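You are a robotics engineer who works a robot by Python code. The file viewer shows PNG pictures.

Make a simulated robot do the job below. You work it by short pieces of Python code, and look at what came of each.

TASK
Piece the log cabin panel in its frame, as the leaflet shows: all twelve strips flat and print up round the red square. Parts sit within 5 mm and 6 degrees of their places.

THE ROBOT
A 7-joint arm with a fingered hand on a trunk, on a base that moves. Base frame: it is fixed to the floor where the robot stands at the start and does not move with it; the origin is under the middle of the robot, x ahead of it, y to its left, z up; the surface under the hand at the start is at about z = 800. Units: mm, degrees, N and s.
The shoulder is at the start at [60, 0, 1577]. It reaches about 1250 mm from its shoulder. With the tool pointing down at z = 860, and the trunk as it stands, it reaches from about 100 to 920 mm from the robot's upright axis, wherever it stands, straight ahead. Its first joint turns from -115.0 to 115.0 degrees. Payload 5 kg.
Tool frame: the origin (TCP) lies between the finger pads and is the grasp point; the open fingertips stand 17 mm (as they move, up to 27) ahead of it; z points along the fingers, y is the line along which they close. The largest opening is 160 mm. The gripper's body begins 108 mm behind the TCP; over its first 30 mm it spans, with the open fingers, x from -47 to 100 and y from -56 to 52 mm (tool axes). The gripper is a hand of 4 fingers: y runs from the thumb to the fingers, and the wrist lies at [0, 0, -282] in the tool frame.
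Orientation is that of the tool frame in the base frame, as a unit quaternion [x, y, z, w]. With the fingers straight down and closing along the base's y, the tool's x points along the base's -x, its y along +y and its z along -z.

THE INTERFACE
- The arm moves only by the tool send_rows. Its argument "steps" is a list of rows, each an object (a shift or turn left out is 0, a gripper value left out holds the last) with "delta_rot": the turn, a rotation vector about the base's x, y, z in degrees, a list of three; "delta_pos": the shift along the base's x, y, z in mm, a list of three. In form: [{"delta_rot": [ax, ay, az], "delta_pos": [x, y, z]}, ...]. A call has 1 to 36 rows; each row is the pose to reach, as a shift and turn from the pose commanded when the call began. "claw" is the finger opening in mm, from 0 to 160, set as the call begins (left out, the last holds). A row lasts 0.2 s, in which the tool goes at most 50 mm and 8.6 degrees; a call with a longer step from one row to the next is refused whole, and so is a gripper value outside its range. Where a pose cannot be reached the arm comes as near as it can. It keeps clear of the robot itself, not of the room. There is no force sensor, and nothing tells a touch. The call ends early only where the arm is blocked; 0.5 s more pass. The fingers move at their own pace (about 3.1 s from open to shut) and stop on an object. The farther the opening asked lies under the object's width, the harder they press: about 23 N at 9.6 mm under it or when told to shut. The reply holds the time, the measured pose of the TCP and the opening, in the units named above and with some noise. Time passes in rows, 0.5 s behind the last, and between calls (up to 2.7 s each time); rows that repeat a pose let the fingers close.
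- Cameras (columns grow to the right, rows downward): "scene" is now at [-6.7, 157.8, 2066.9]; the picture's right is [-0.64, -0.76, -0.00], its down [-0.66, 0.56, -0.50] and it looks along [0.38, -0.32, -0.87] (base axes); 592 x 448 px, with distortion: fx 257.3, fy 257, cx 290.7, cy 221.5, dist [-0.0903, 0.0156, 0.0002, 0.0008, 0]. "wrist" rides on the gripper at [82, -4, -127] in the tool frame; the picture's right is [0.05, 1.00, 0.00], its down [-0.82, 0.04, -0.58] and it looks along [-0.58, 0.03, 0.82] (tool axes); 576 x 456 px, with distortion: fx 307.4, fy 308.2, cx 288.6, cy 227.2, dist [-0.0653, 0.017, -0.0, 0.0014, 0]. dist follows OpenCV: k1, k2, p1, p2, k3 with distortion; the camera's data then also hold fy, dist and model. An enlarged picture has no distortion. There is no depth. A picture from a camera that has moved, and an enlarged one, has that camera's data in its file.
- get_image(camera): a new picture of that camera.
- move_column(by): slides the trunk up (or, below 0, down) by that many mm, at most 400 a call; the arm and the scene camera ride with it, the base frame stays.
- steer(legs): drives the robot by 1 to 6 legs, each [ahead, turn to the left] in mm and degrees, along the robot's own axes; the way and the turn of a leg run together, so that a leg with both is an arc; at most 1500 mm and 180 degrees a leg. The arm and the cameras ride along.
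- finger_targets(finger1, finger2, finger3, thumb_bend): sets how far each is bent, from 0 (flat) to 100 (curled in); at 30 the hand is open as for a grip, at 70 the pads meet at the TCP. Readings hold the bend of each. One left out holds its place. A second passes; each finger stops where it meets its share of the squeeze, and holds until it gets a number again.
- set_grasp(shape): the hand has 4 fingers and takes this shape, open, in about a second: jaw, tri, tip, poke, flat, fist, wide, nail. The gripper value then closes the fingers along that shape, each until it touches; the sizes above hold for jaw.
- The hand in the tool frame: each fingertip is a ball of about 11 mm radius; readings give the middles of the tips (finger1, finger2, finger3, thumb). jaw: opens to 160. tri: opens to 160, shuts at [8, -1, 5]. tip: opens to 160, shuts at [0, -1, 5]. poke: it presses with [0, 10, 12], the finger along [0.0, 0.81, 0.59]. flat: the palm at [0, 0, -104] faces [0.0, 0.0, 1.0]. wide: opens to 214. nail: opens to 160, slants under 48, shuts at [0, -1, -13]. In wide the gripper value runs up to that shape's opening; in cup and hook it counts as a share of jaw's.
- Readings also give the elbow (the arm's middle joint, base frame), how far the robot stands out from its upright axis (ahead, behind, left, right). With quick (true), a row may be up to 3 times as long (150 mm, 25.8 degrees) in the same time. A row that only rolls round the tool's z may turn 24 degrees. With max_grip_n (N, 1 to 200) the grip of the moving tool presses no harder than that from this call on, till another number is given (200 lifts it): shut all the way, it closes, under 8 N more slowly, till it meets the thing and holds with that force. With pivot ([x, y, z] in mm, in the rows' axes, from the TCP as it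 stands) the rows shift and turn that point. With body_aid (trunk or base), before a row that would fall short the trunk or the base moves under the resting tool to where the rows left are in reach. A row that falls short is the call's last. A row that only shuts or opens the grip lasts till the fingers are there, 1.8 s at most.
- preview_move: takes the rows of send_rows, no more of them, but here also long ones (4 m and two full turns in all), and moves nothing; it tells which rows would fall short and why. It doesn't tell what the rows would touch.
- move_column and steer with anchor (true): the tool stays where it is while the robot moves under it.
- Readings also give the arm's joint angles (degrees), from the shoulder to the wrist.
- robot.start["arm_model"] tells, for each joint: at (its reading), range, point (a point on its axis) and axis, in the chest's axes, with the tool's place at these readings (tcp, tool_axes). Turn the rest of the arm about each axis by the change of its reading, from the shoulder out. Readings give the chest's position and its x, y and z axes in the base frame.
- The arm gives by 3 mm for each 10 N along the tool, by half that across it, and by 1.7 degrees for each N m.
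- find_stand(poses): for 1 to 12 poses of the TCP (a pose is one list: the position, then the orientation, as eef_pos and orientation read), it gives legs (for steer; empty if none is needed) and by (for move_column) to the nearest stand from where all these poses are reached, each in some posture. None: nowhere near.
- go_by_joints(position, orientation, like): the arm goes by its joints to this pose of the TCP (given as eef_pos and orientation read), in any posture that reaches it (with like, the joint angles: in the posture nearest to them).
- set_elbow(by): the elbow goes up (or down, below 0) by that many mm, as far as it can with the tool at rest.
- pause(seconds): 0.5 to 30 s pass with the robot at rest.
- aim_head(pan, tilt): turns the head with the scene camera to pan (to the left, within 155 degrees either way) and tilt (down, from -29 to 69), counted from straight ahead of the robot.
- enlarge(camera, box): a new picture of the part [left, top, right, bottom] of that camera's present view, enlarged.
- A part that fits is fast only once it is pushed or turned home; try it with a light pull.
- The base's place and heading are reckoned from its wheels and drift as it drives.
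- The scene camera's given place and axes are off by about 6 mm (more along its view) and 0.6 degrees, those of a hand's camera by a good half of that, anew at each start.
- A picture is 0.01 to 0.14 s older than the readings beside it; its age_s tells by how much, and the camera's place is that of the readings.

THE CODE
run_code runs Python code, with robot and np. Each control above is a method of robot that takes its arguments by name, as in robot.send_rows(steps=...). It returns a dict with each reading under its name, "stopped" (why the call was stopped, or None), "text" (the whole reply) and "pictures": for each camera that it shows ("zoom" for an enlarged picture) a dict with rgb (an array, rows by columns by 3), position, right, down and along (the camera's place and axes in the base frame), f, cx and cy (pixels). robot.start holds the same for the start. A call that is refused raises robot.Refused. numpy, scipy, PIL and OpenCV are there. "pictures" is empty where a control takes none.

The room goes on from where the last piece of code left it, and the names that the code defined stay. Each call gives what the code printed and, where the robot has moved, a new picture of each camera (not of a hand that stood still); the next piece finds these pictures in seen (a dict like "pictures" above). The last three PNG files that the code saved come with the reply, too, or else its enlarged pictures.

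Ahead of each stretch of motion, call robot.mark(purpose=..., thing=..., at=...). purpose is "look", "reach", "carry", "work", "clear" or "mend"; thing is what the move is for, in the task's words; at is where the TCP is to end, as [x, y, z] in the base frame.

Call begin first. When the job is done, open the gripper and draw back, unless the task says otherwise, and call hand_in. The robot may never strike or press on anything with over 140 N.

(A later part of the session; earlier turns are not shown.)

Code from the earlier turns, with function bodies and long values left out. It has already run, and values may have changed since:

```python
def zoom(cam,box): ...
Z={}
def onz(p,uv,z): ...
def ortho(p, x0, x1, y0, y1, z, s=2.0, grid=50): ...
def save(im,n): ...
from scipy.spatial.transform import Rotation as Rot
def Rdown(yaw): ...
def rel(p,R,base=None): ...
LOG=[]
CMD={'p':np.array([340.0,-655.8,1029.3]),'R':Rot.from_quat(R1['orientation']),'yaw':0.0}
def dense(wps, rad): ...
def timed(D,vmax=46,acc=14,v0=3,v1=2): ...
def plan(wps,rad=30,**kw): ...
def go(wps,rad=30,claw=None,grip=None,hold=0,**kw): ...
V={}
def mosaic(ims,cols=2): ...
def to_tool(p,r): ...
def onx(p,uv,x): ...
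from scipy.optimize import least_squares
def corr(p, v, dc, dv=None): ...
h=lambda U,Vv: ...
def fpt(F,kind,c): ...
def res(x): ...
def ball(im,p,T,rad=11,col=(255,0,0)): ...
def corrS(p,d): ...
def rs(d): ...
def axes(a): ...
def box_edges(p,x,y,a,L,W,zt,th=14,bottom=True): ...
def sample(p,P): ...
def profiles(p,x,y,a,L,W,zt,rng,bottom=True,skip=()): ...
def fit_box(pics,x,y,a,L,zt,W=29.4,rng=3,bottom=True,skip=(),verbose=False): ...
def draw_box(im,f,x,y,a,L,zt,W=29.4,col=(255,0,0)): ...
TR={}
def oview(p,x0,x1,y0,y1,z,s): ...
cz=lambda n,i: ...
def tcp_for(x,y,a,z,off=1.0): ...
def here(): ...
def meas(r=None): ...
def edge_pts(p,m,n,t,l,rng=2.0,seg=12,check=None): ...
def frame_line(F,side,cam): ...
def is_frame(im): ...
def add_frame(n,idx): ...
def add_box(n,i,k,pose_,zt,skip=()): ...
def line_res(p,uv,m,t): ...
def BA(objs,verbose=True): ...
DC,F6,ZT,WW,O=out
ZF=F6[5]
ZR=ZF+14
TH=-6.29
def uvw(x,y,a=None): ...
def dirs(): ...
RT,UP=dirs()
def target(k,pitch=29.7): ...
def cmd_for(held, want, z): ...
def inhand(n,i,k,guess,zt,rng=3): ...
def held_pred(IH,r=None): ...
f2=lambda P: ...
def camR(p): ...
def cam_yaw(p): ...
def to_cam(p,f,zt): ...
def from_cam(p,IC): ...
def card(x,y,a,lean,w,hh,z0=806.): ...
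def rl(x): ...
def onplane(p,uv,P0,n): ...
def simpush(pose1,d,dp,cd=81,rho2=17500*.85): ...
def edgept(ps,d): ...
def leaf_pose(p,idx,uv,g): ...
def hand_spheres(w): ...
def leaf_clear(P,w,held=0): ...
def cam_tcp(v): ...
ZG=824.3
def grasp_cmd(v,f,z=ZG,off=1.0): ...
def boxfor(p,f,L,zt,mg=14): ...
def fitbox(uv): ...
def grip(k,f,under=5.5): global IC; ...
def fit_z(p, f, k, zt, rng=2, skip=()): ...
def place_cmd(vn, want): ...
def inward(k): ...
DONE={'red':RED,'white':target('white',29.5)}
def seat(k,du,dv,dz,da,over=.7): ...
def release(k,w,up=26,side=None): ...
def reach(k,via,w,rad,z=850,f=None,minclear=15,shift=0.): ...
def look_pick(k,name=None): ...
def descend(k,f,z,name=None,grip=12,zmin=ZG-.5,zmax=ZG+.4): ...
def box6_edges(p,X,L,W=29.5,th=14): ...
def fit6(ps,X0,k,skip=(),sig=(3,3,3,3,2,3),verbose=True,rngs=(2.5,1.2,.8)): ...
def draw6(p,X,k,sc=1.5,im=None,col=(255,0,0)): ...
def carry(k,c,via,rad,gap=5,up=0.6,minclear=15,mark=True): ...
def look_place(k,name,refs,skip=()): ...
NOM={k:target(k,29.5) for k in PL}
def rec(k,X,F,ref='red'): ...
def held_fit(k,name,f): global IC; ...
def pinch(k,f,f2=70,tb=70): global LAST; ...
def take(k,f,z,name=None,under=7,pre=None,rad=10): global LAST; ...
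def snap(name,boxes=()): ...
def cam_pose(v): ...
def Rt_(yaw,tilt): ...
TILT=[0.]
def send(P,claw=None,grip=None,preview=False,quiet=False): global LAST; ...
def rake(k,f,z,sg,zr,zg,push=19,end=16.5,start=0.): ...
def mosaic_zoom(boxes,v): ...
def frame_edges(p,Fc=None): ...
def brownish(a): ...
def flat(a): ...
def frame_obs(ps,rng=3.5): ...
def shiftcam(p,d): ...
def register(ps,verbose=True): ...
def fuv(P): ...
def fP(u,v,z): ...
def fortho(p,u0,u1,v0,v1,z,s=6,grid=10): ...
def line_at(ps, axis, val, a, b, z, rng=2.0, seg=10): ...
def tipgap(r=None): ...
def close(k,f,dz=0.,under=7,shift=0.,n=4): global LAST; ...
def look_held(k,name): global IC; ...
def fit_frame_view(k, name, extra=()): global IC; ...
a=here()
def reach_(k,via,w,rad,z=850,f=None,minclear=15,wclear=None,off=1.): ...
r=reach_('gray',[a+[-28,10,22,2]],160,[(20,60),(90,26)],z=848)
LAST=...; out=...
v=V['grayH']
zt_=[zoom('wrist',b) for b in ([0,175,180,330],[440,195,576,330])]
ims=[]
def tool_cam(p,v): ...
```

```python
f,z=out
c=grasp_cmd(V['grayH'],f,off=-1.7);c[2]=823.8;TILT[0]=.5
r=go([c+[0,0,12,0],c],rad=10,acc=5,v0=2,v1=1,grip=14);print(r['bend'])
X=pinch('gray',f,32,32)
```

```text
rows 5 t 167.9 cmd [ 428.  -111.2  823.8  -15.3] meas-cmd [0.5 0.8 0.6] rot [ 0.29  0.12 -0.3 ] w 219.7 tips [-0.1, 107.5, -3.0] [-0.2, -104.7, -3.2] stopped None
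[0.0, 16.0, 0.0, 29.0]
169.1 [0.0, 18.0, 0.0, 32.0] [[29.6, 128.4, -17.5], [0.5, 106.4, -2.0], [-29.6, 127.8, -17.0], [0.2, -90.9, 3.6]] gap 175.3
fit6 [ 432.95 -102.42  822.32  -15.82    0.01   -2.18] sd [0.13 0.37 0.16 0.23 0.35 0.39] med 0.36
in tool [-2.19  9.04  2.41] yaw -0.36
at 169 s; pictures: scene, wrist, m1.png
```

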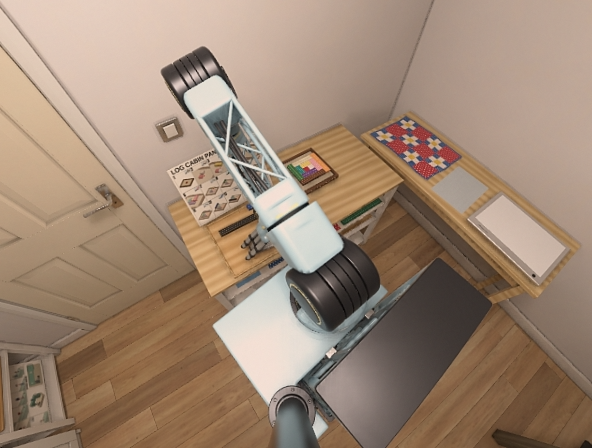

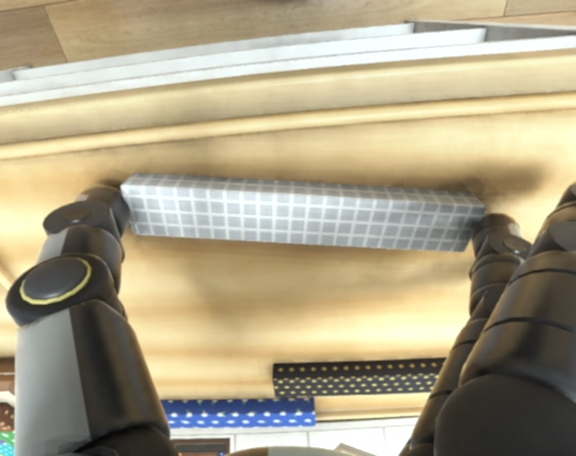

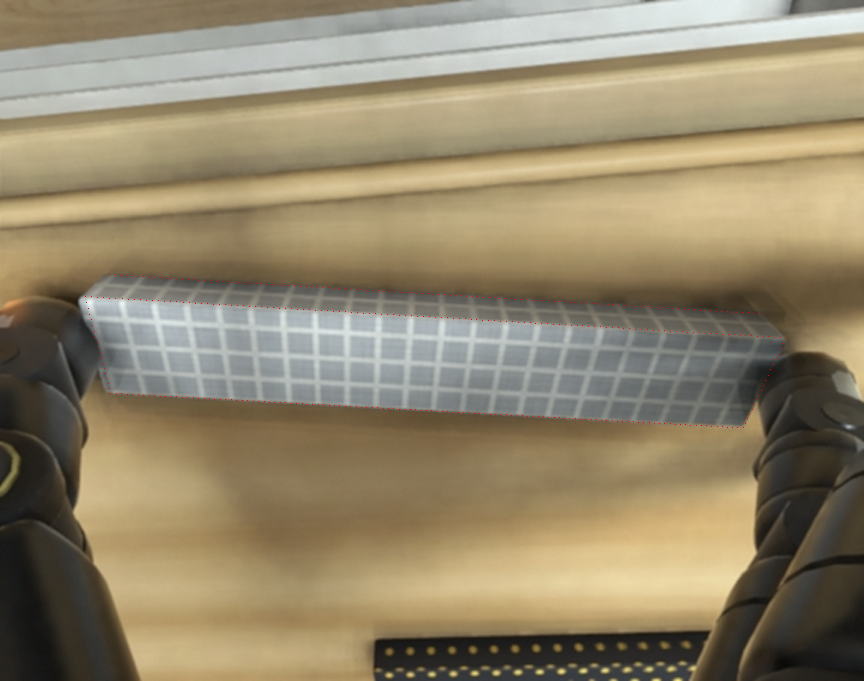

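```python
c=place_cmd('grayG',NOM['gray'])
robot.mark(purpose='carry',thing='gray strip',at=[float(c[0]),float(c[1]),840.])
r=go([here()+[0,0,22,0]],acc=5,v0=1.5,v1=3);print(r['bend'],r['fingertips'])
X=look_held('gray','grayL')
```

```text
rows 4 t 170.3 cmd [ 428.  -111.2  845.8  -15.3] meas-cmd [-0.5 -0.4 -0.1] rot [ 0.17  0.14 -0.18] w 205.6 tips [0.3, 107.4, -2.7] [-0.2, -90.3, 3.9] stopped None
[0.0, 17.0, 0.0, 32.0] [[29.6, 128.4, -17.5], [0.3, 107.4, -2.7], [-29.6, 127.8, -17.0], [-0.2, -90.3, 3.9]]
fit6 [ 432.23 -101.99  844.59  -15.89    0.63   -0.75] sd [0.13 0.31 0.14 0.15 0.28 0.43] med 0.32
pred [ 432.8  -102.95  -15.9 ] 843.2065121217598 gap 175.7
in tool [-1.62 10.11  0.82] yaw -0.35
at 170 s; pictures: scene, wrist, m1.png
```

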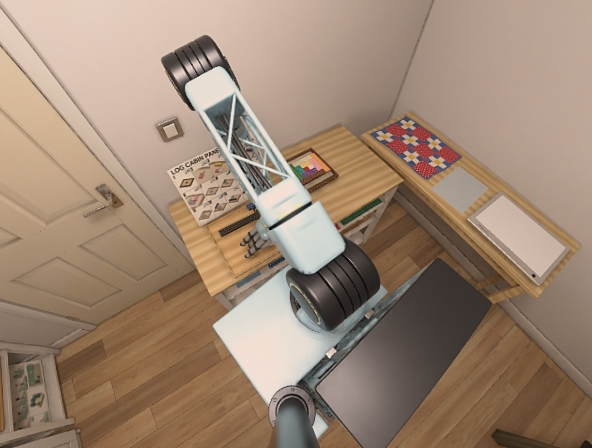

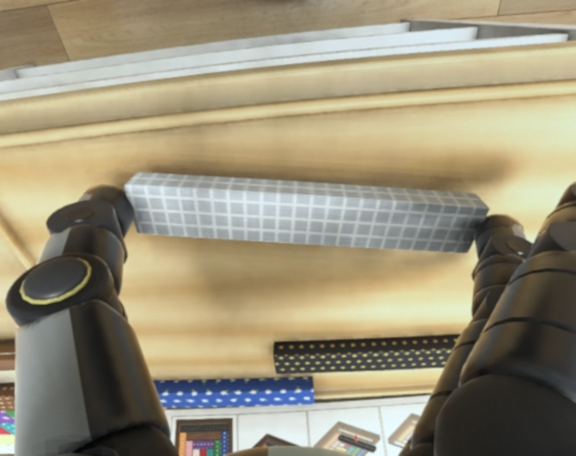

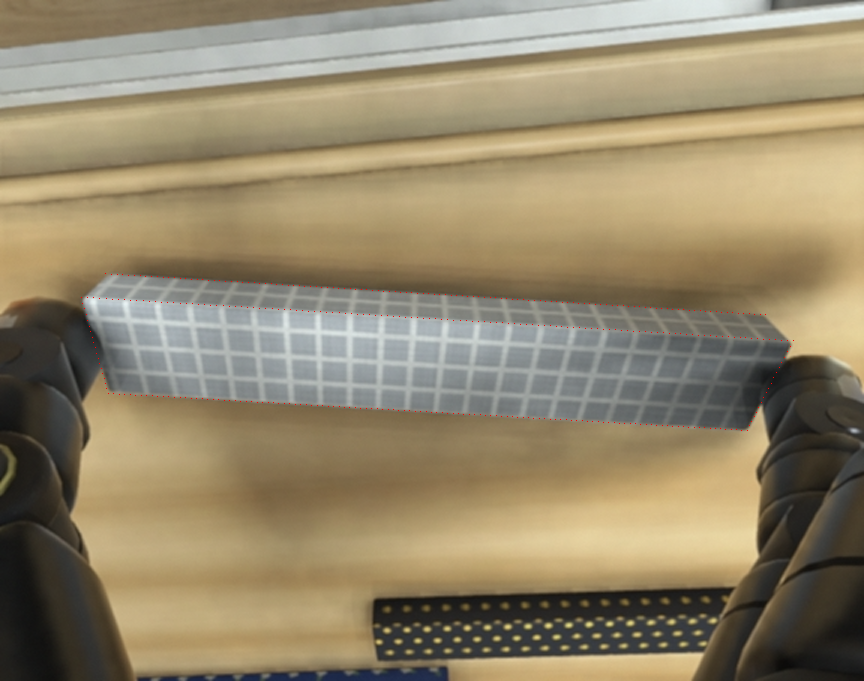

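```python
want=np.r_[fP(13.8,89.8,0)[:2],TH];c=place_cmd('grayL',want);c[2]=ZR+.9;a=here();TILT[0]=.9
r=carry('gray',c,[a+[8,-8,38,0],[590,-490,886,-8]],[(22,60),(100,55),(50,24)],gap=4,up=9,mark=False)
if r: X,ps=fit_frame_view('gray','yP1_');print(r['fingertips'])
```

```text
[ 731.37 -545.43  836.25   -5.94] 19 (np.float64(51.3), array([ 735., -546.,  860.,   -6.])) every row is in reach
rows 19 t 174.8 cmd [ 735.3 -545.9  845.2   -5.9] meas-cmd [-0.2  1.3  1.5] rot [-0.03 -0.16 -0.13] w 205.5 tips [0.3, 107.4, -2.7] [0.7, -88.5, 3.5] stopped None
[0.0, 17.0, 0.0, 32.0]
cam shift [ 0.01  0.14  0.41 -0.01  0.01 -0.03] sd [1.99 0.45 0.2 ] {'Ro': (9, -0.01), 'Lf': (8, -2.36), 'Lo': (4, 0.08)}
fit6 [ 737.95 -535.66  844.16   -6.45   -0.15   -1.13] sd [0.12 0.46 0.15 0.33 0.45 0.34] med 0.17
centre uv [13.48 93.69] bottom over floor 8.8 dyaw -0.16 pitch,roll [-0.15 -1.13]
bottom corners u,v,h
[[-76.2  108.97   8.87]
 [-76.28  79.48   8.29]
 [103.3  108.46   9.34]
 [103.22  78.96   8.76]]
[[29.6, 128.4, -17.5], [0.3, 107.4, -2.7], [-29.6, 127.8, -17.0], [0.7, -88.5, 3.5]]
at 175 s; pictures: scene, wrist, m1.png
```

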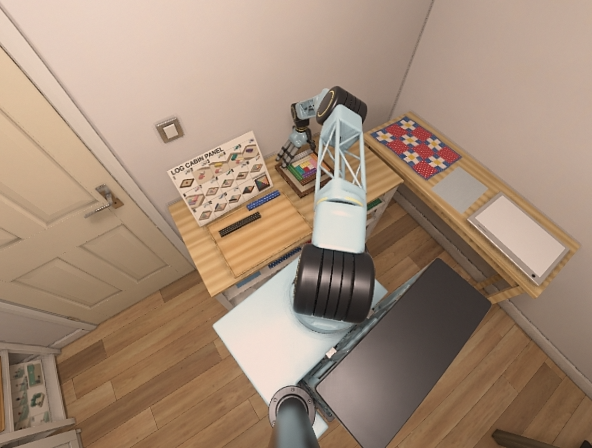

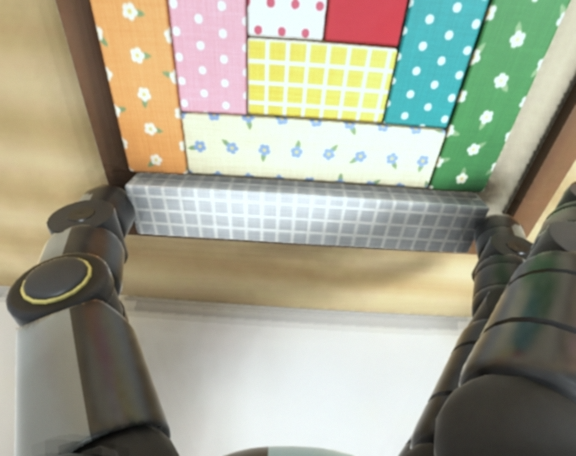

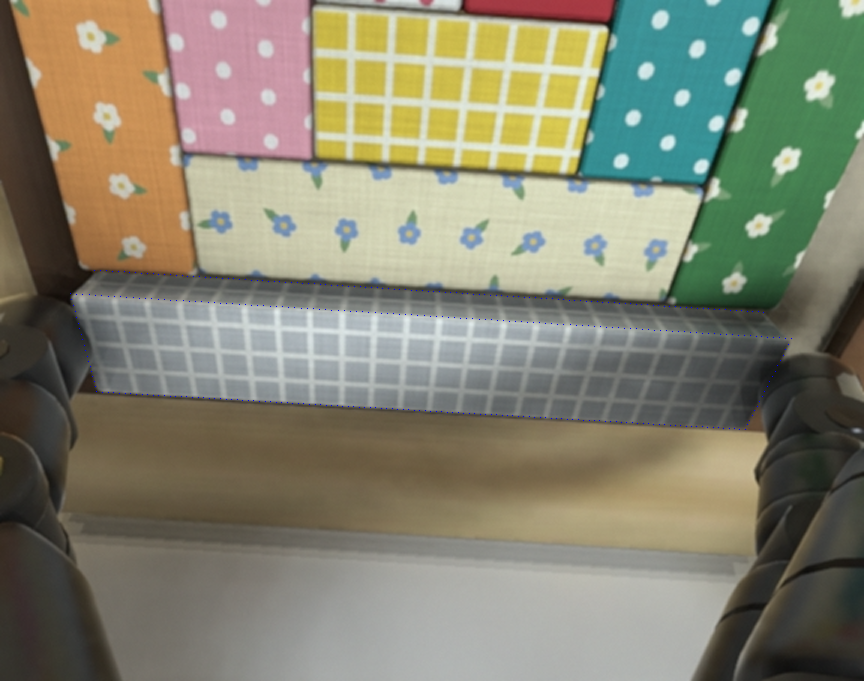

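```python
def gray_refs(name):
    v=V[name];d=v['reg'][0]['position']-cz(name,0)['position']
    zz=[shiftcam(p,np.r_[d,0,0,0]) for p in mosaic_zoom([[300,0,440,110],[100,150,200,260],[430,180,530,275]],v)]
    ps=v['reg']
    print('red far',line_at(zz[:1],'v',14.75,-13,13,ZR,2.5,5).round(1),'red l',line_at(zz[:1],'u',-14.75,4,14,ZR,2.5,4).round(1),'red r',line_at(zz[:1],'u',14.75,4,14,ZR,2.5,4).round(1))
    print('block far',line_at(ps[:1],'v',75.3,-74,103,ZR,2.2,12).round(1))
    print('green l',line_at(ps[:1],'u',-75.5,30,72,ZR,2).round(1),'orange r',line_at(ps[:1],'u',103.4,30,72,ZR,2).round(1))
    save(mosaic([fortho(zz[2],-115,-75,90,130,ZF+5,12,5),fortho(zz[1],90,130,90,130,ZF+5,12,5),fortho(zz[0],-20,20,-5,35,ZR,12,5)],3),'m2.png')
gray_refs('yP1_')
```

```text
red far [15.9 15.9 15.9 15.9 15.9] red l [-15.  -15.9] red r [14.6 14.6]
block far [76.3 76.4 75.4 75.3 75.3 75.3 75.4 75.3 75.3 75.3 75.4 75.4 75.8 75.9]
green l [-74.8 -75.  -75.1] orange r [103.8 103.9 103.9 104. ]
at 175 s; pictures: m2.png
```

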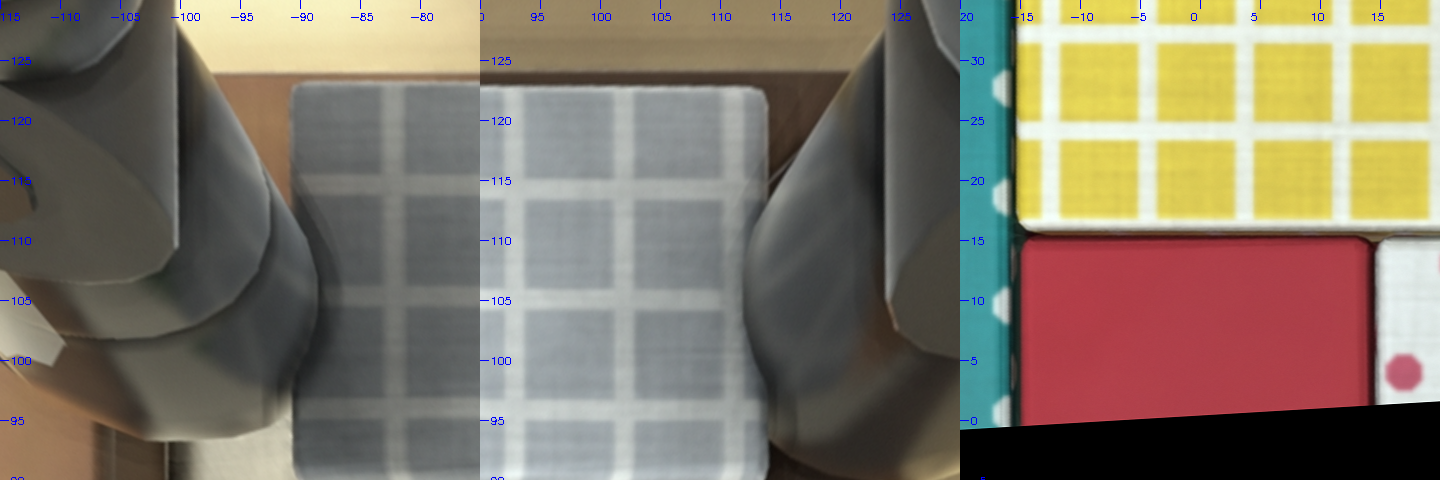

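```python
r=go([here()-UP*4.3+RT*.5+[0,0,-1.8,.15]],acc=2.5,v0=2,v1=.7)
X,ps=fit_frame_view('gray','yP2_');gray_refs('yP2_')
```

```text
rows 3 t 175.6 cmd [ 731.  -545.9  843.4   -5.8] meas-cmd [ 1.4  0.6 -0.3] rot [-0.25 -0.15 -0.28] w 205.5 tips [-0.2, 108.0, -2.7] [0.7, -88.5, 3.5] stopped None
cam shift [-0.93  1.02  0.8   0.01  0.   -0.02] sd [0.38 0.42 0.27] {'Ro': (10, 0.01), 'Lf': (8, -0.02), 'To': (25, 0.01)}
fit6 [ 732.73 -535.66  843.61   -6.16    0.09   -5.7 ] sd [0.12 0.46 0.14 0.3  0.44 0.37] med 0.16
centre uv [14.04 88.5 ] bottom over floor 8.3 dyaw 0.13 pitch,roll [ 0.09 -5.7 ]
bottom corners u,v,h
[[-75.76 104.36   9.94]
 [-75.7   75.01   7.01]
 [103.74 104.78   9.66]
 [103.8   75.43   6.73]]
red far [14.1 14.1 14.1 14.1 14.1] red l [-16.4 -16.4] red r [13.5 13.5]
block far [74.4 77.2 74.  74.  73.9 74.  74.  74.  74.  74.  73.9 73.9 74.6 77.2]
green l [-77.  -77.2 -77.2] orange r [103.6 103.7 103.7 103.8]
at 176 s; pictures: scene, wrist, m1.png, m2.png
```

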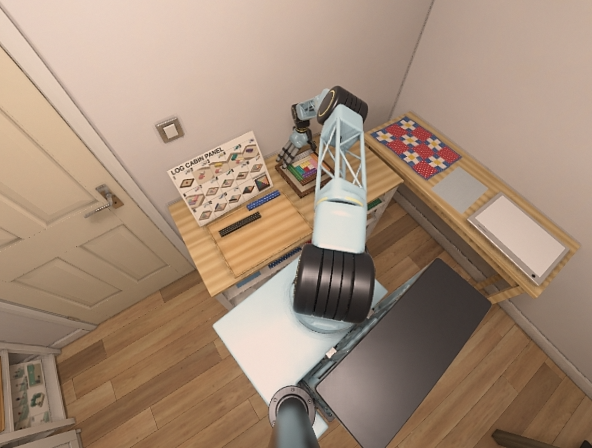

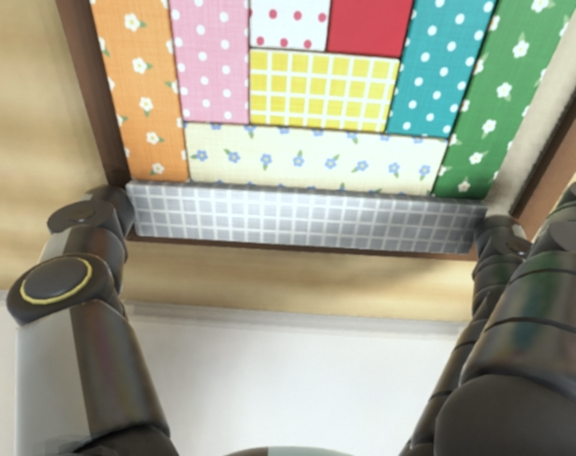

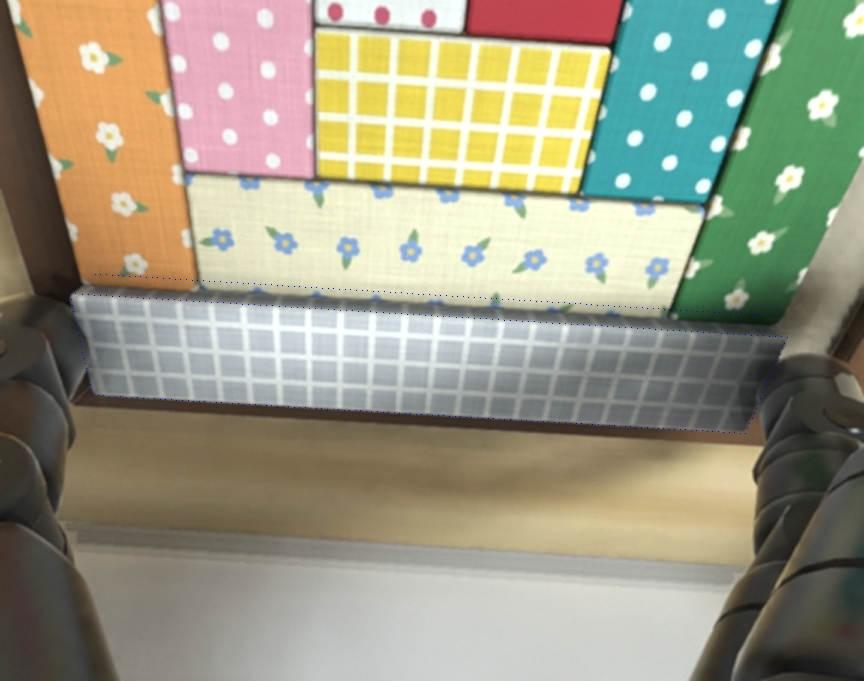

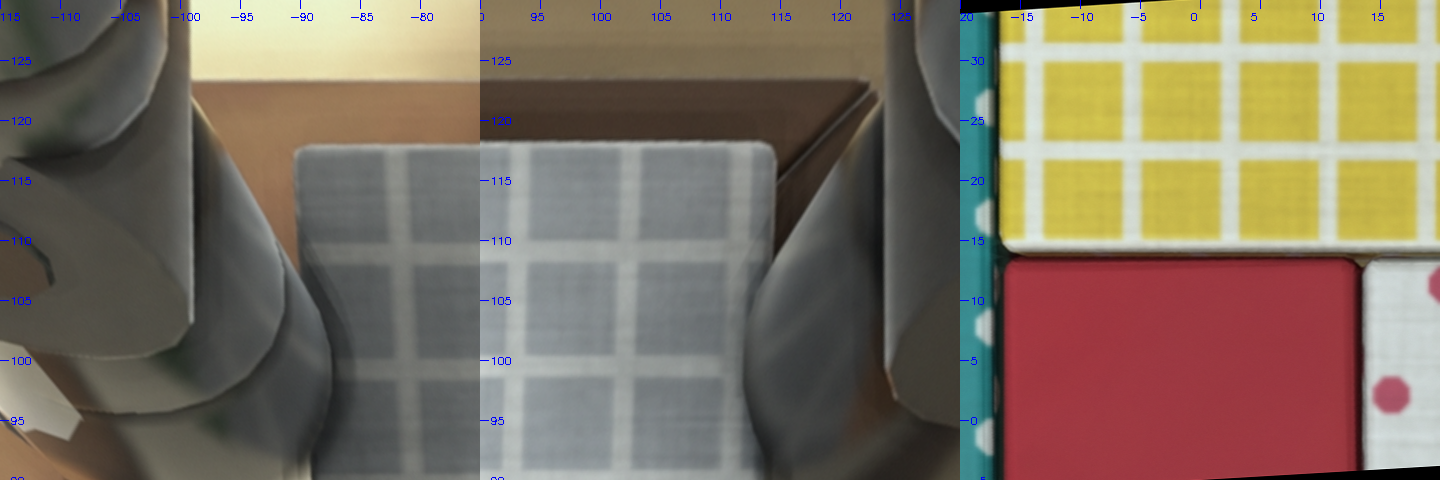

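```python
BIAS={'Lf':-2.1,'Bf':-2.15}
def register(ps,verbose=True):
    ob=frame_obs(ps)
    def E(p,nm):
        m,n,t,l=frame_edges(p)[nm];return m+n*BIAS.get(nm,0),n,t
    def rs(d): return np.r_[np.concatenate([line_res(shiftcam(p,d),uv,E(p,nm)[0],E(p,nm)[2])/(.4 if nm[1]=='f' else .25)/np.sqrt(max(1,len(uv)/4)) for p,nm,uv in ob]),d/[2,2,1.5,.08,.08,.2]]
    s_=least_squares(rs,np.zeros(6),loss='cauchy');d=s_.x
    if verbose:
        o={}
        for p,nm,uv in ob:
            m,n,t=E(p,nm);o.setdefault(nm,[]).extend((onz(shiftcam(p,d),uv,m[2])-m)@n)
        print('cam shift',d,'sd',np.sqrt(np.diag(np.linalg.inv(s_.jac.T@s_.jac)))[:3],{k:(len(x),round(float(np.median(x)),2)) for k,x in o.items()})
    return d
X,ps=fit_frame_view('gray','yP2_');gray_refs('yP2_')
```

```text
cam shift [ 0.04  0.08 -0.5   0.01  0.   -0.02] sd [0.37 0.39 0.23] {'Ro': (10, 0.02), 'Lf': (8, 0.06), 'To': (25, 0.0)}
fit6 [ 733.7  -536.57  842.36   -6.22    0.01   -5.8 ] sd [0.12 0.46 0.14 0.3  0.44 0.38] med 0.09
centre uv [14.84 89.57] bottom over floor 7.0 dyaw 0.07 pitch,roll [ 0.01 -5.8 ]
bottom corners u,v,h
[[-74.93 105.55   8.59]
 [-74.89  76.2    5.61]
 [104.57 105.77   8.57]
 [104.61  76.42   5.58]]
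red far [15. 15. 15. 15. 15.] red l [-16.1 -15.2] red r [14.5 14.5]
block far [74.7 74.9 74.5 74.3 74.3 74.4 74.5 74.4 74.4 74.4 74.4 74.5 75.1 75.1]
green l [-75.2 -75.3 -75. ] orange r [103.8 103.8 103.9 104. ]
at 176 s; pictures: m1.png, m2.png
```

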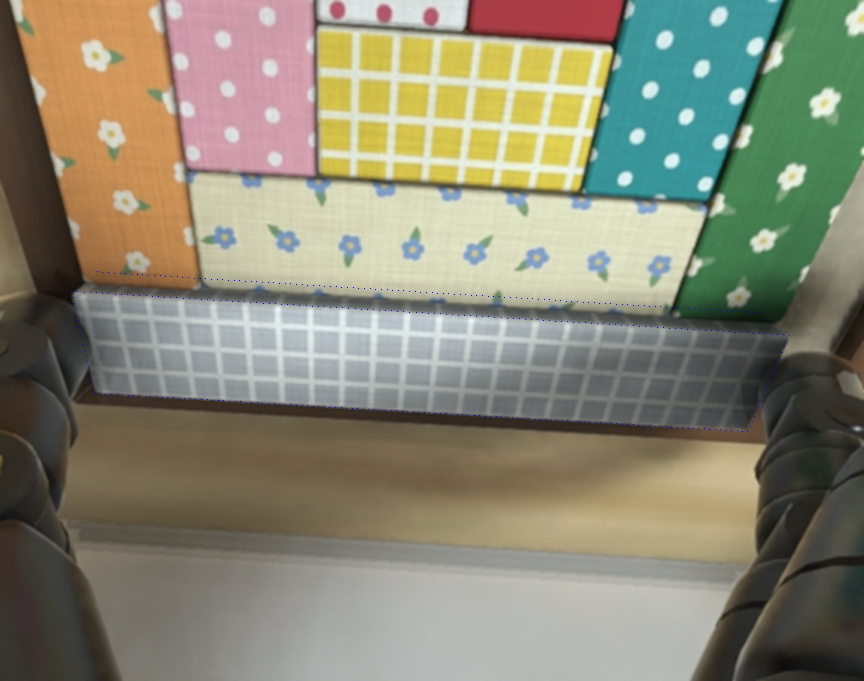

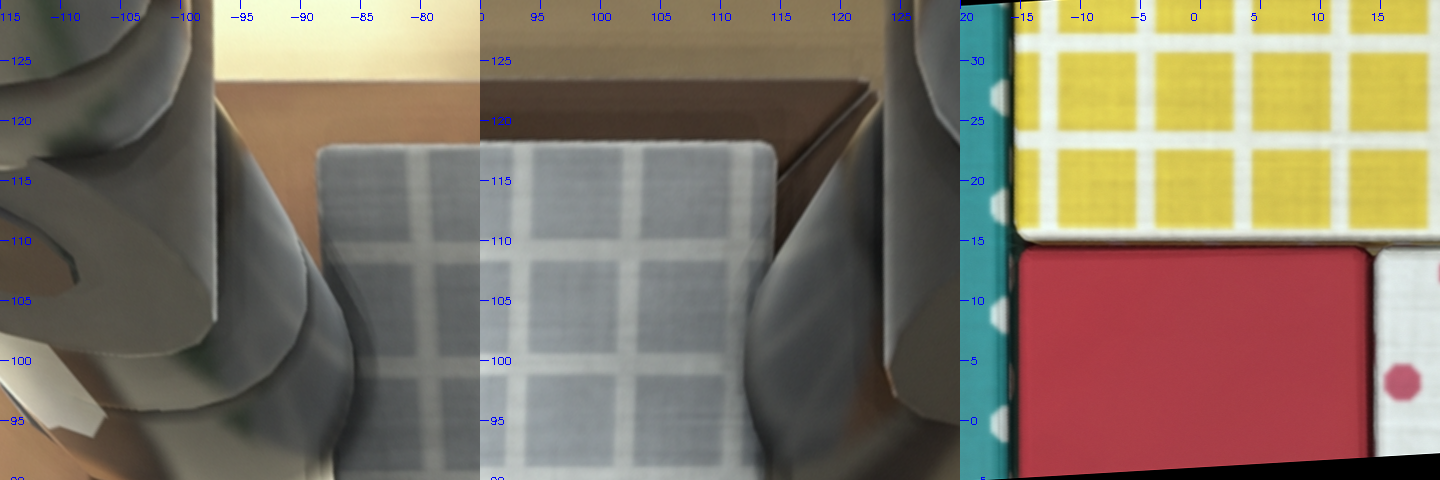

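```python
CMD['roll']=0.;ROLL=[0.]
def Rt_(yaw,tilt,roll=0.): return Rdown(yaw)*Rot.from_euler('x',tilt,degrees=True)*Rot.from_euler('y',roll,degrees=True)
def send(P,claw=None,grip=None,preview=False,quiet=False):
    global LAST
    n=len(P);fr=np.arange(1,n+1)/n;ts=CMD['tilt']+(TILT[0]-CMD['tilt'])*fr;ro=CMD['roll']+(ROLL[0]-CMD['roll'])*fr
    rows=[rel(p[:3],Rt_(p[3],t,q),(CMD['p'],CMD['R'])) for p,t,q in zip(P,ts,ro)]
    if preview: return robot.preview_move(steps=rows)['text'].split('\n')[0][:200]
    kw={}
    if claw is not None: kw['claw']=float(claw)
    if grip is not None: kw['max_grip_n']=grip
    r=robot.send_rows(steps=rows,**kw)
    CMD['p']=np.array(P[-1][:3],float);CMD['R']=Rt_(P[-1][3],ts[-1],ro[-1]);CMD['yaw']=float(P[-1][3]);CMD['tilt']=float(ts[-1]);CMD['roll']=float(ro[-1])
    LAST=r;LOG.append((np.array(P[-1]),{k:v for k,v in r.items() if k!='pictures'}))
    e=(Rot.from_quat(r['orientation'])*CMD['R'].inv()).as_rotvec(degrees=True)
    print(f"rows {len(P)} t {r['t']} cmd {np.round(P[-1],1)} meas-cmd {np.round(np.array(r['eef_pos'])-CMD['p'],1)} rot {e.round(2)} w {r['gripper_width']} tips {r['fingertips'][1]} {r['fingertips'][3]} stopped {r['stopped']}")
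    return r
print(Rt_(-6,0,7.5).apply([0,0,-282]))
ROLL[0]=7.5;a=here();b=a+UP*.9-RT*.6+[0,0,.3,0]
Pn=np.array([a+(b-a)*t for t in (.5,.8,.95,1,1)]);pv=send(Pn,preview=True);print(pv)
if pv.startswith('every'):
    r=send(Pn);X,ps=fit_frame_view('gray','yP3_');gray_refs('yP3_')
```

```text
[ 36.61  -3.85 279.59]
every row is in reach
rows 5 t 177.1 cmd [ 732.  -545.4  843.7   -5.8] meas-cmd [-0.5 -0.4 -1.2] rot [ 0.16 -0.09 -0.14] w 205.4 tips [-0.2, 108.0, -2.7] [0.7, -88.5, 3.5] stopped None
cam shift [-1.31 -0.34 -0.07 -0.01  0.01 -0.05] sd [0.33 0.37 0.17] {'Ro': (10, 0.0), 'Lf': (10, -0.24), 'Lo': (4, 0.09), 'To': (25, -0.03)}
fit6 [ 733.91 -535.94  841.84   -6.24    0.62    1.62] sd [0.1  0.5  0.14 0.31 0.51 0.39] med 0.11
centre uv [14.2  89.71] bottom over floor 6.5 dyaw 0.05 pitch,roll [0.62 1.62]
bottom corners u,v,h
[[-75.71 104.01   7.05]
 [-75.69  74.52   7.88]
 [103.78 104.1    5.12]
 [103.8   74.61   5.95]]
red far [15.1 15.1 15.1 15.1 15.1] red l [-15.8 -14.8] red r [14.8 14.8]
block far [73.7 73.8 73.5 73.5 73.5 73.5 73.6 73.5 73.6 73.6 73.6 73.6 77.2 77.2]
green l [-75.4 -75.2 -75.5 -75.5] orange r [104. 104. 104. 104.]
at 177 s; pictures: scene, wrist, m1.png, m2.png
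```

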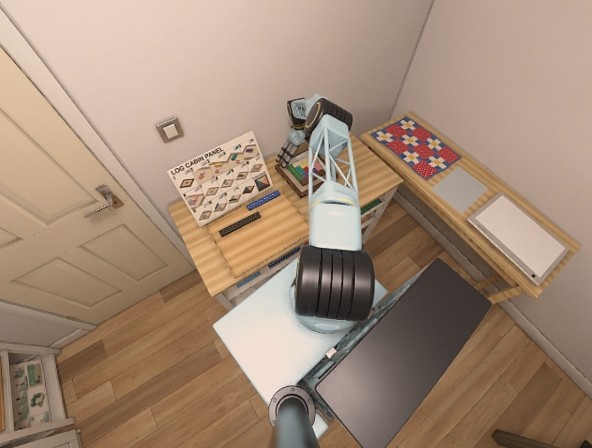

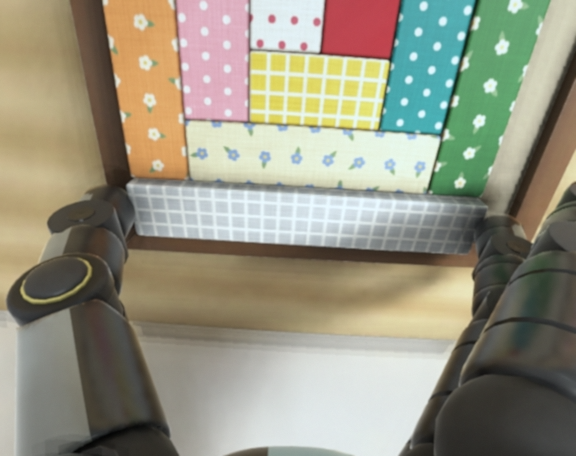

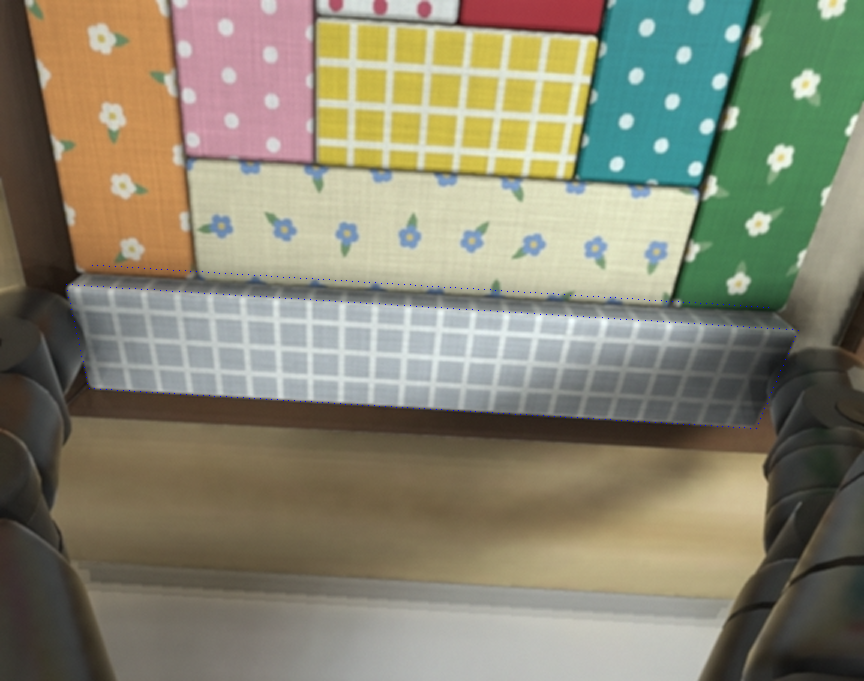

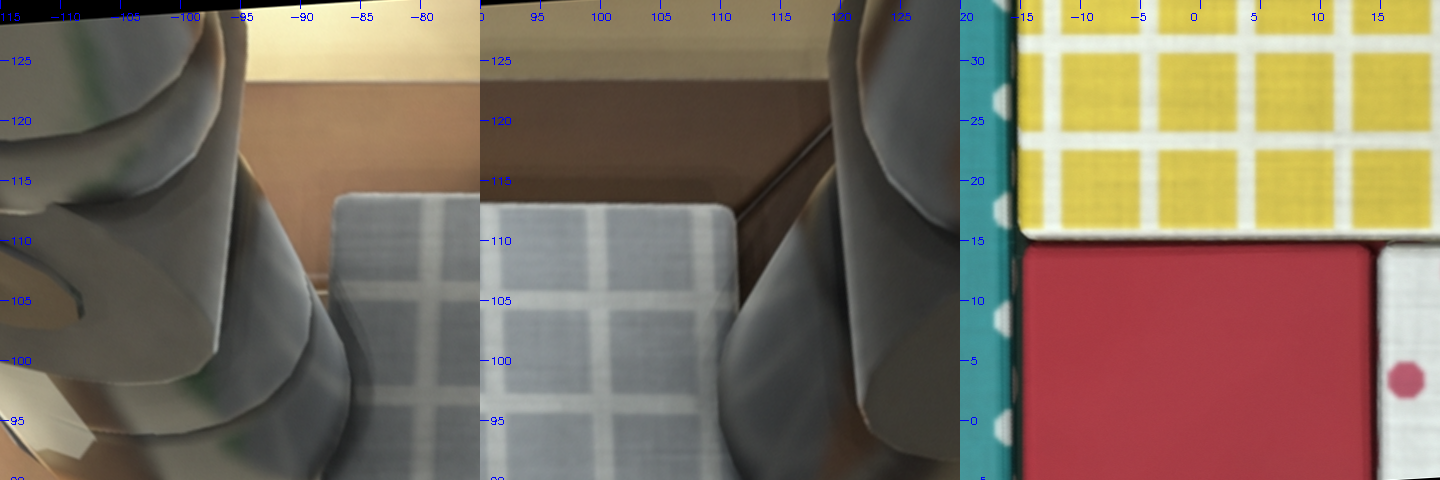

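```python
TILT[0]=1.9
r=go([here()+UP*.4+[0,0,-4.4,0]],acc=1.6,v0=1.2,v1=.7)
X,ps=fit_frame_view('gray','yP4_')
```

```text
rows 3 t 178.0 cmd [ 732.4 -545.4  839.3   -5.8] meas-cmd [ 0.2  2.8 -0.7] rot [ 0.14  0.21 -0.19] w 205.4 tips [-0.2, 108.0, -2.7] [0.7, -88.5, 3.5] stopped None
cam shift [-0.69 -0.17 -0.47  0.    0.01 -0.02] sd [0.35 0.37 0.23] {'Ro': (10, 0.04), 'Lf': (9, -0.07), 'To': (20, 0.03)}
fit6 [ 734.27 -534.84  837.12   -6.25   -0.16    3.16] sd [0.08 0.46 0.13 0.28 0.44 0.35] med 0.07
centre uv [13.06 89.95] bottom over floor 1.8 dyaw 0.04 pitch,roll [-0.16  3.16]
bottom corners u,v,h
[[-76.66 103.83   0.73]
 [-76.64  74.37   2.36]
 [102.84 103.98   1.23]
 [102.86  74.52   2.85]]
at 178 s; pictures: scene, wrist, m1.png
```

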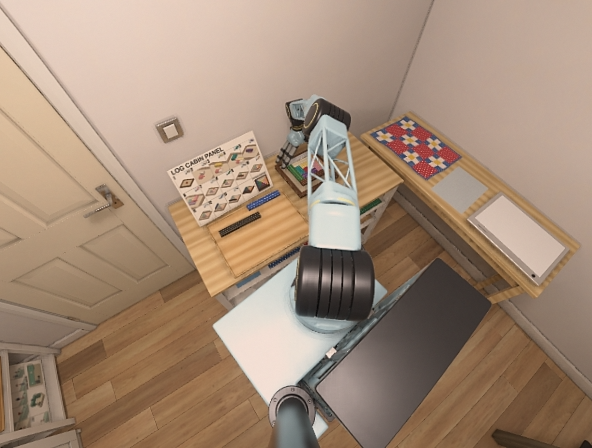

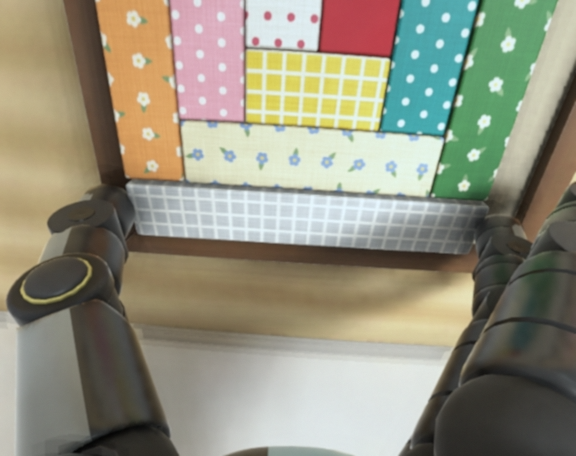

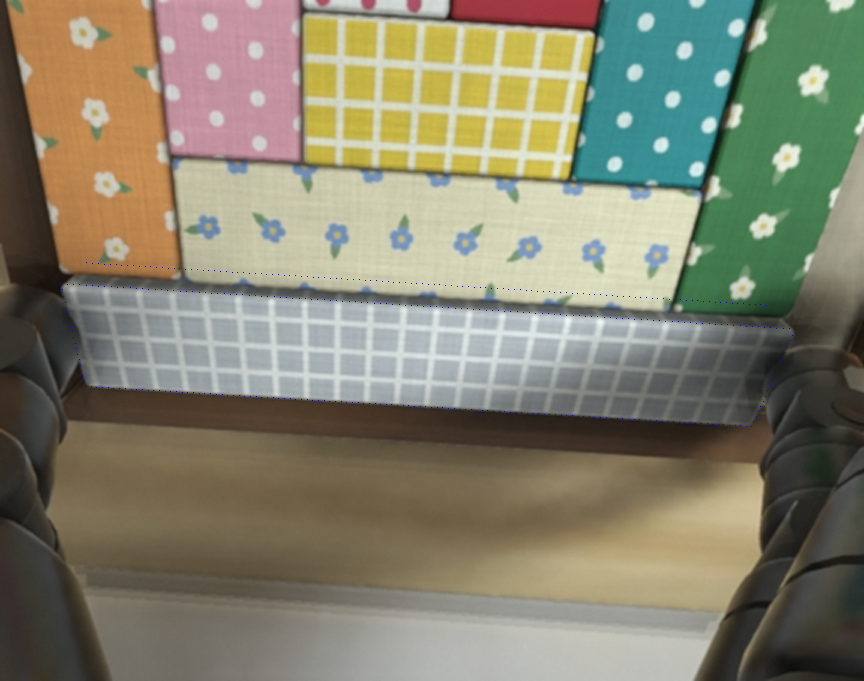

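```python
r=go([here()+RT*3.6+[0,0,-.2,0]],acc=1.6,v0=1.2,v1=.7)
X,ps=fit_frame_view('gray','yP5_')
```

```text
rows 3 t 178.9 cmd [ 732.  -549.   839.1   -5.8] meas-cmd [1.4 1.4 1.7] rot [ 0.02  0.1  -0.18] w 204.4 tips [-0.5, 109.6, -3.2] [0.2, -87.7, 5.4] stopped None
cam shift [-1.53  0.01  0.08  0.02  0.   -0.1 ] sd [0.35 0.39 0.22] {'Ro': (10, 0.01), 'Lf': (7, 0.04), 'To': (21, -0.02)}
fit6 [ 733.85 -537.52  837.6    -6.09    0.1     2.26] sd [0.08 0.45 0.14 0.27 0.43 0.36] med 0.07
centre uv [15.78 89.82] bottom over floor 2.3 dyaw 0.2 pitch,roll [0.1  2.26]
bottom corners u,v,h
[[-74.04 103.7    1.83]
 [-73.94  74.22   3.  ]
 [105.45 104.31   1.53]
 [105.56  74.84   2.7 ]]
at 179 s; pictures: scene, wrist, m1.png
```

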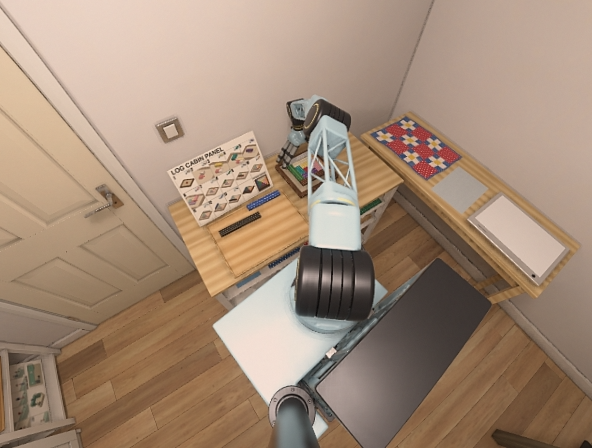

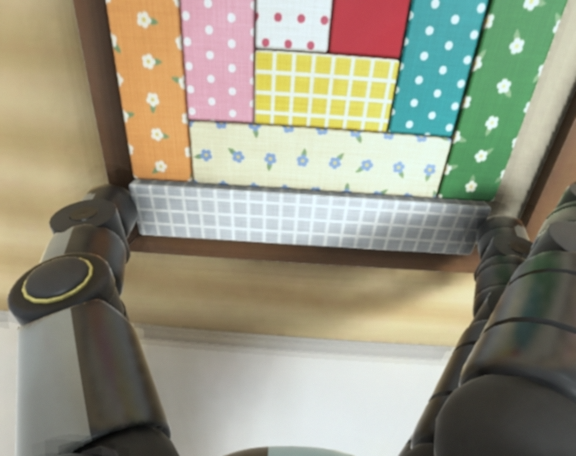

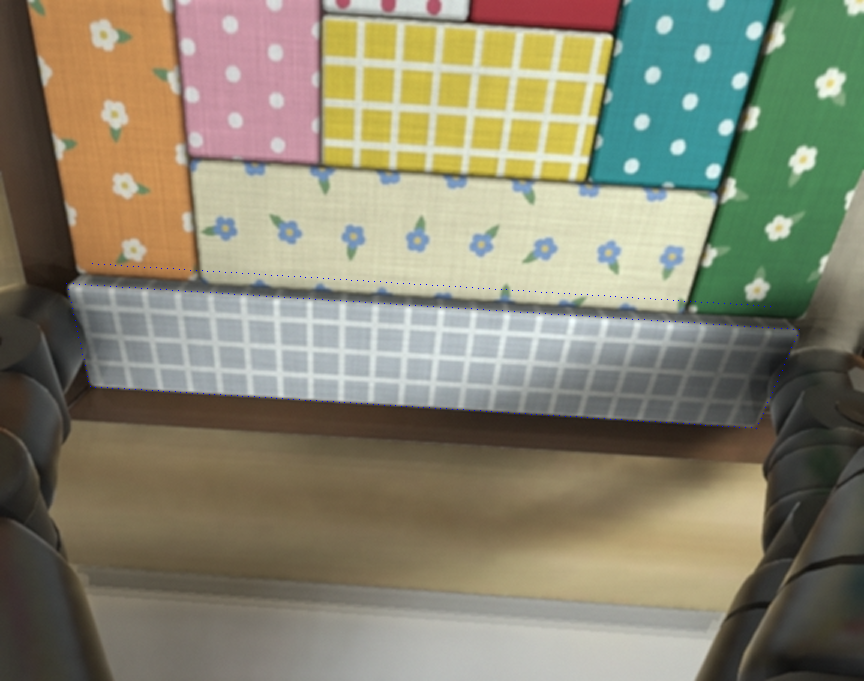

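```python
DONE['gray']=NOM['gray'];a=here()
robot.mark(purpose='clear',thing='gray strip',at=[float(a[0]),float(a[1]),float(a[2]+28)])
LAST=robot.finger_targets(finger2=13,thumb_bend=17);print(LAST['bend'],LAST['fingertips'],tipgap())
X,ps=fit_frame_view('gray','yP6_')
```

```text
[0.0, 12.0, 0.0, 29.0] [[29.6, 128.4, -17.5], [0.0, 111.6, -4.8], [-29.6, 127.8, -17.0], [-0.4, -102.0, 0.1]] 191.6
cam shift [-1.14 -0.81  0.13  0.    0.01 -0.03] sd [0.34 0.37 0.22] {'Ro': (13, 0.01), 'Lf': (7, -0.05), 'To': (20, 0.01)}
fit6 [ 732.2  -539.11  837.63   -5.58    0.65    0.11] sd [0.1  0.52 0.17 0.29 0.5  0.45] med 0.25
centre uv [17.54 88.35] bottom over floor 2.3 dyaw 0.71 pitch,roll [0.65 0.11]
bottom corners u,v,h
[[-72.54 101.97   3.27]
 [-72.18  72.47   3.33]
 [106.94 104.18   1.24]
 [107.3   74.68   1.29]]
at 180 s; pictures: scene, wrist, m1.png
```

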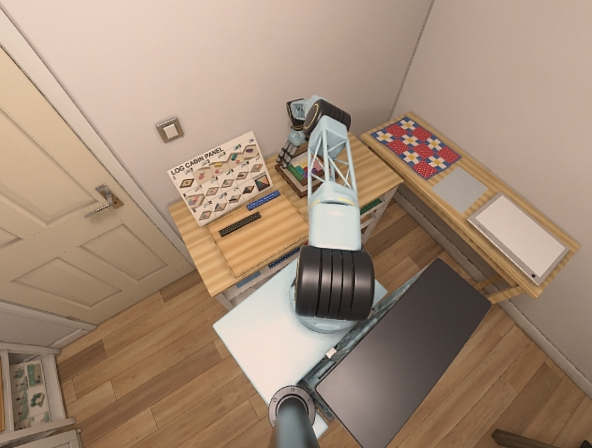

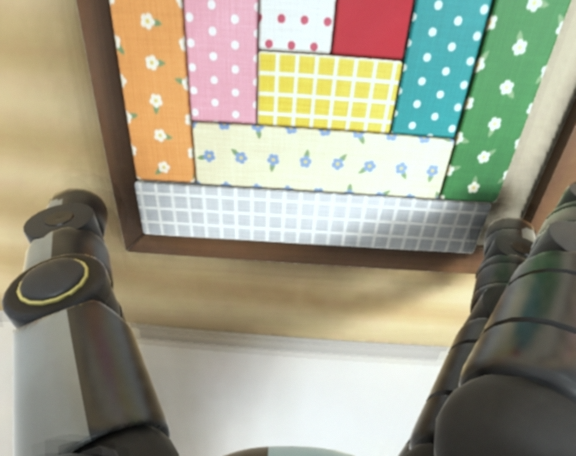

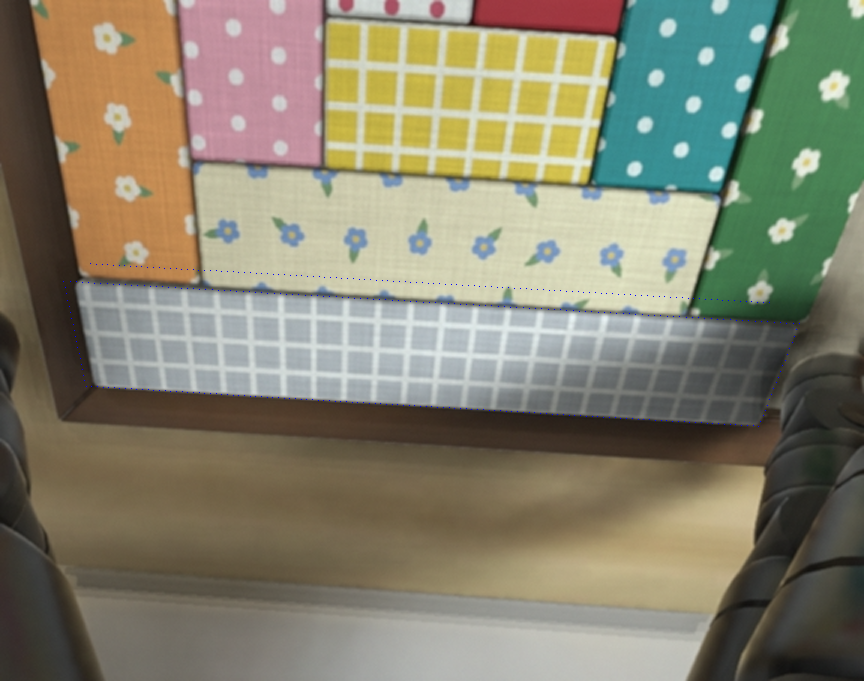

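```python
X=fit6([ps[0]],[*fP(15.7,89.3,ZR),TH,0,0],'gray',skip=('w+b',),sig=(2,2,2,2,2,2),rngs=(1.5,1,.8));print(fuv(X[:3]),X[2]-ZR)
a=here()
r=send(np.array([a+[0,.8,2,0],a+[0,2,9,0],a+[0,2.5,20,0],a+[0,2.5,28,0]]))
a=here();TILT[0]=.5;ROLL[0]=0.;TR['blue']=np.array([647.3,-219.5,-7.9])
r=reach_('blue',[a+[-22,18,18,0],[615,-420,884,-7]],None,[(18,40),(60,70),(70,26)],z=848,wclear=195,off=-4)
if r: print(r['bend'],r['fingertips']);out=look_pick('blue')
```

```text
fit6 [ 732.69 -538.36  836.18   -5.18    1.45   -2.97] sd [0.16 0.68 0.22 0.39 0.74 0.62] med 0.33
[[16.74 88.75]] 0.8316834094067644
rows 4 t 181.5 cmd [ 732.  -546.5  867.1   -5.8] meas-cmd [-1.2  1.  -1. ] rot [ 0.02  0.21 -0.18] w 221.3 tips [0.0, 111.6, -4.8] [0.1, -105.1, -2.8] stopped None
13 (np.float64(17.8), array([ 647., -223.,  848.,   -8.])) every row is in reach
rows 13 t 184.4 cmd [ 646.8 -223.5  848.    -7.9] meas-cmd [ 0.6  1.5 -0.7] rot [-0.05  0.31 -0.25] w 220.3 tips [0.0, 111.6, -4.8] [-0.6, -105.1, -3.0] stopped None
[0.0, 12.0, 0.0, 15.0] [[29.6, 128.4, -17.5], [0.0, 111.6, -4.8], [-29.6, 127.8, -17.0], [-0.6, -105.1, -3.0]]
blue [ 646.75 -223.86   -7.64] z 823.6 was [ 647.3 -219.5   -7.9] cam-cmd [-1.12  1.82  0.63 -0.13]
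at 184 s; pictures: scene, wrist, m1.png
```

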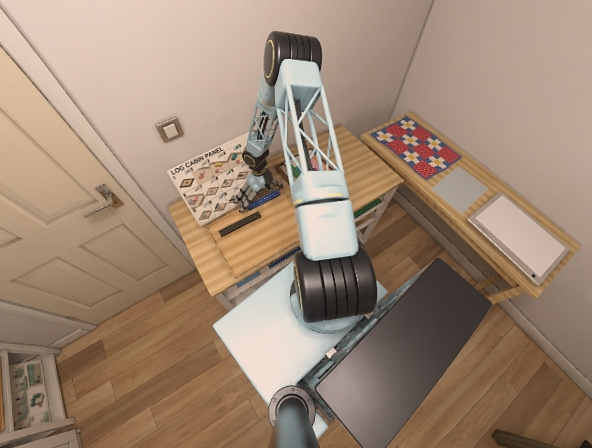

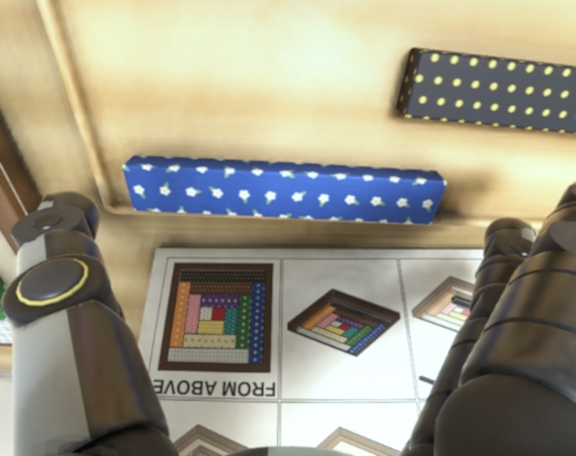

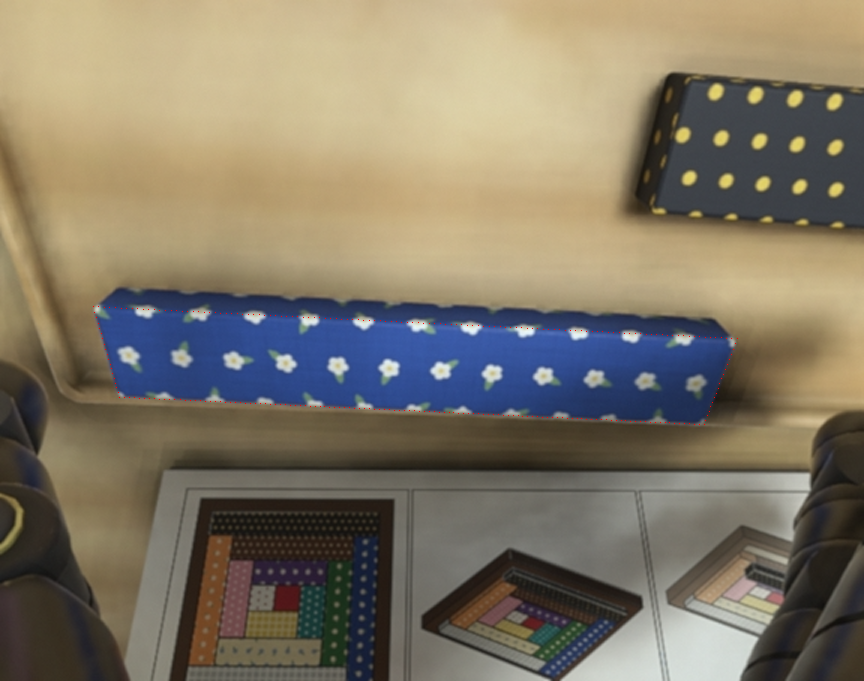

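```python
f,z=out;v=V['blueH'];v['z'].append(zoom('wrist',[50,110,190,221]));p=cz('blueH',1);p=shiftcam(p,np.r_[0,0,ZT-z,0,0,0])
save(ortho(p,600,670,-350,-280,812,9,10),'m2.png')
e,w=axes(f[2]);print('end',f[:2]-e[:2]*89.75)
```

```text
end [ 634.81 -312.81]
at 184 s; pictures: m2.png
```

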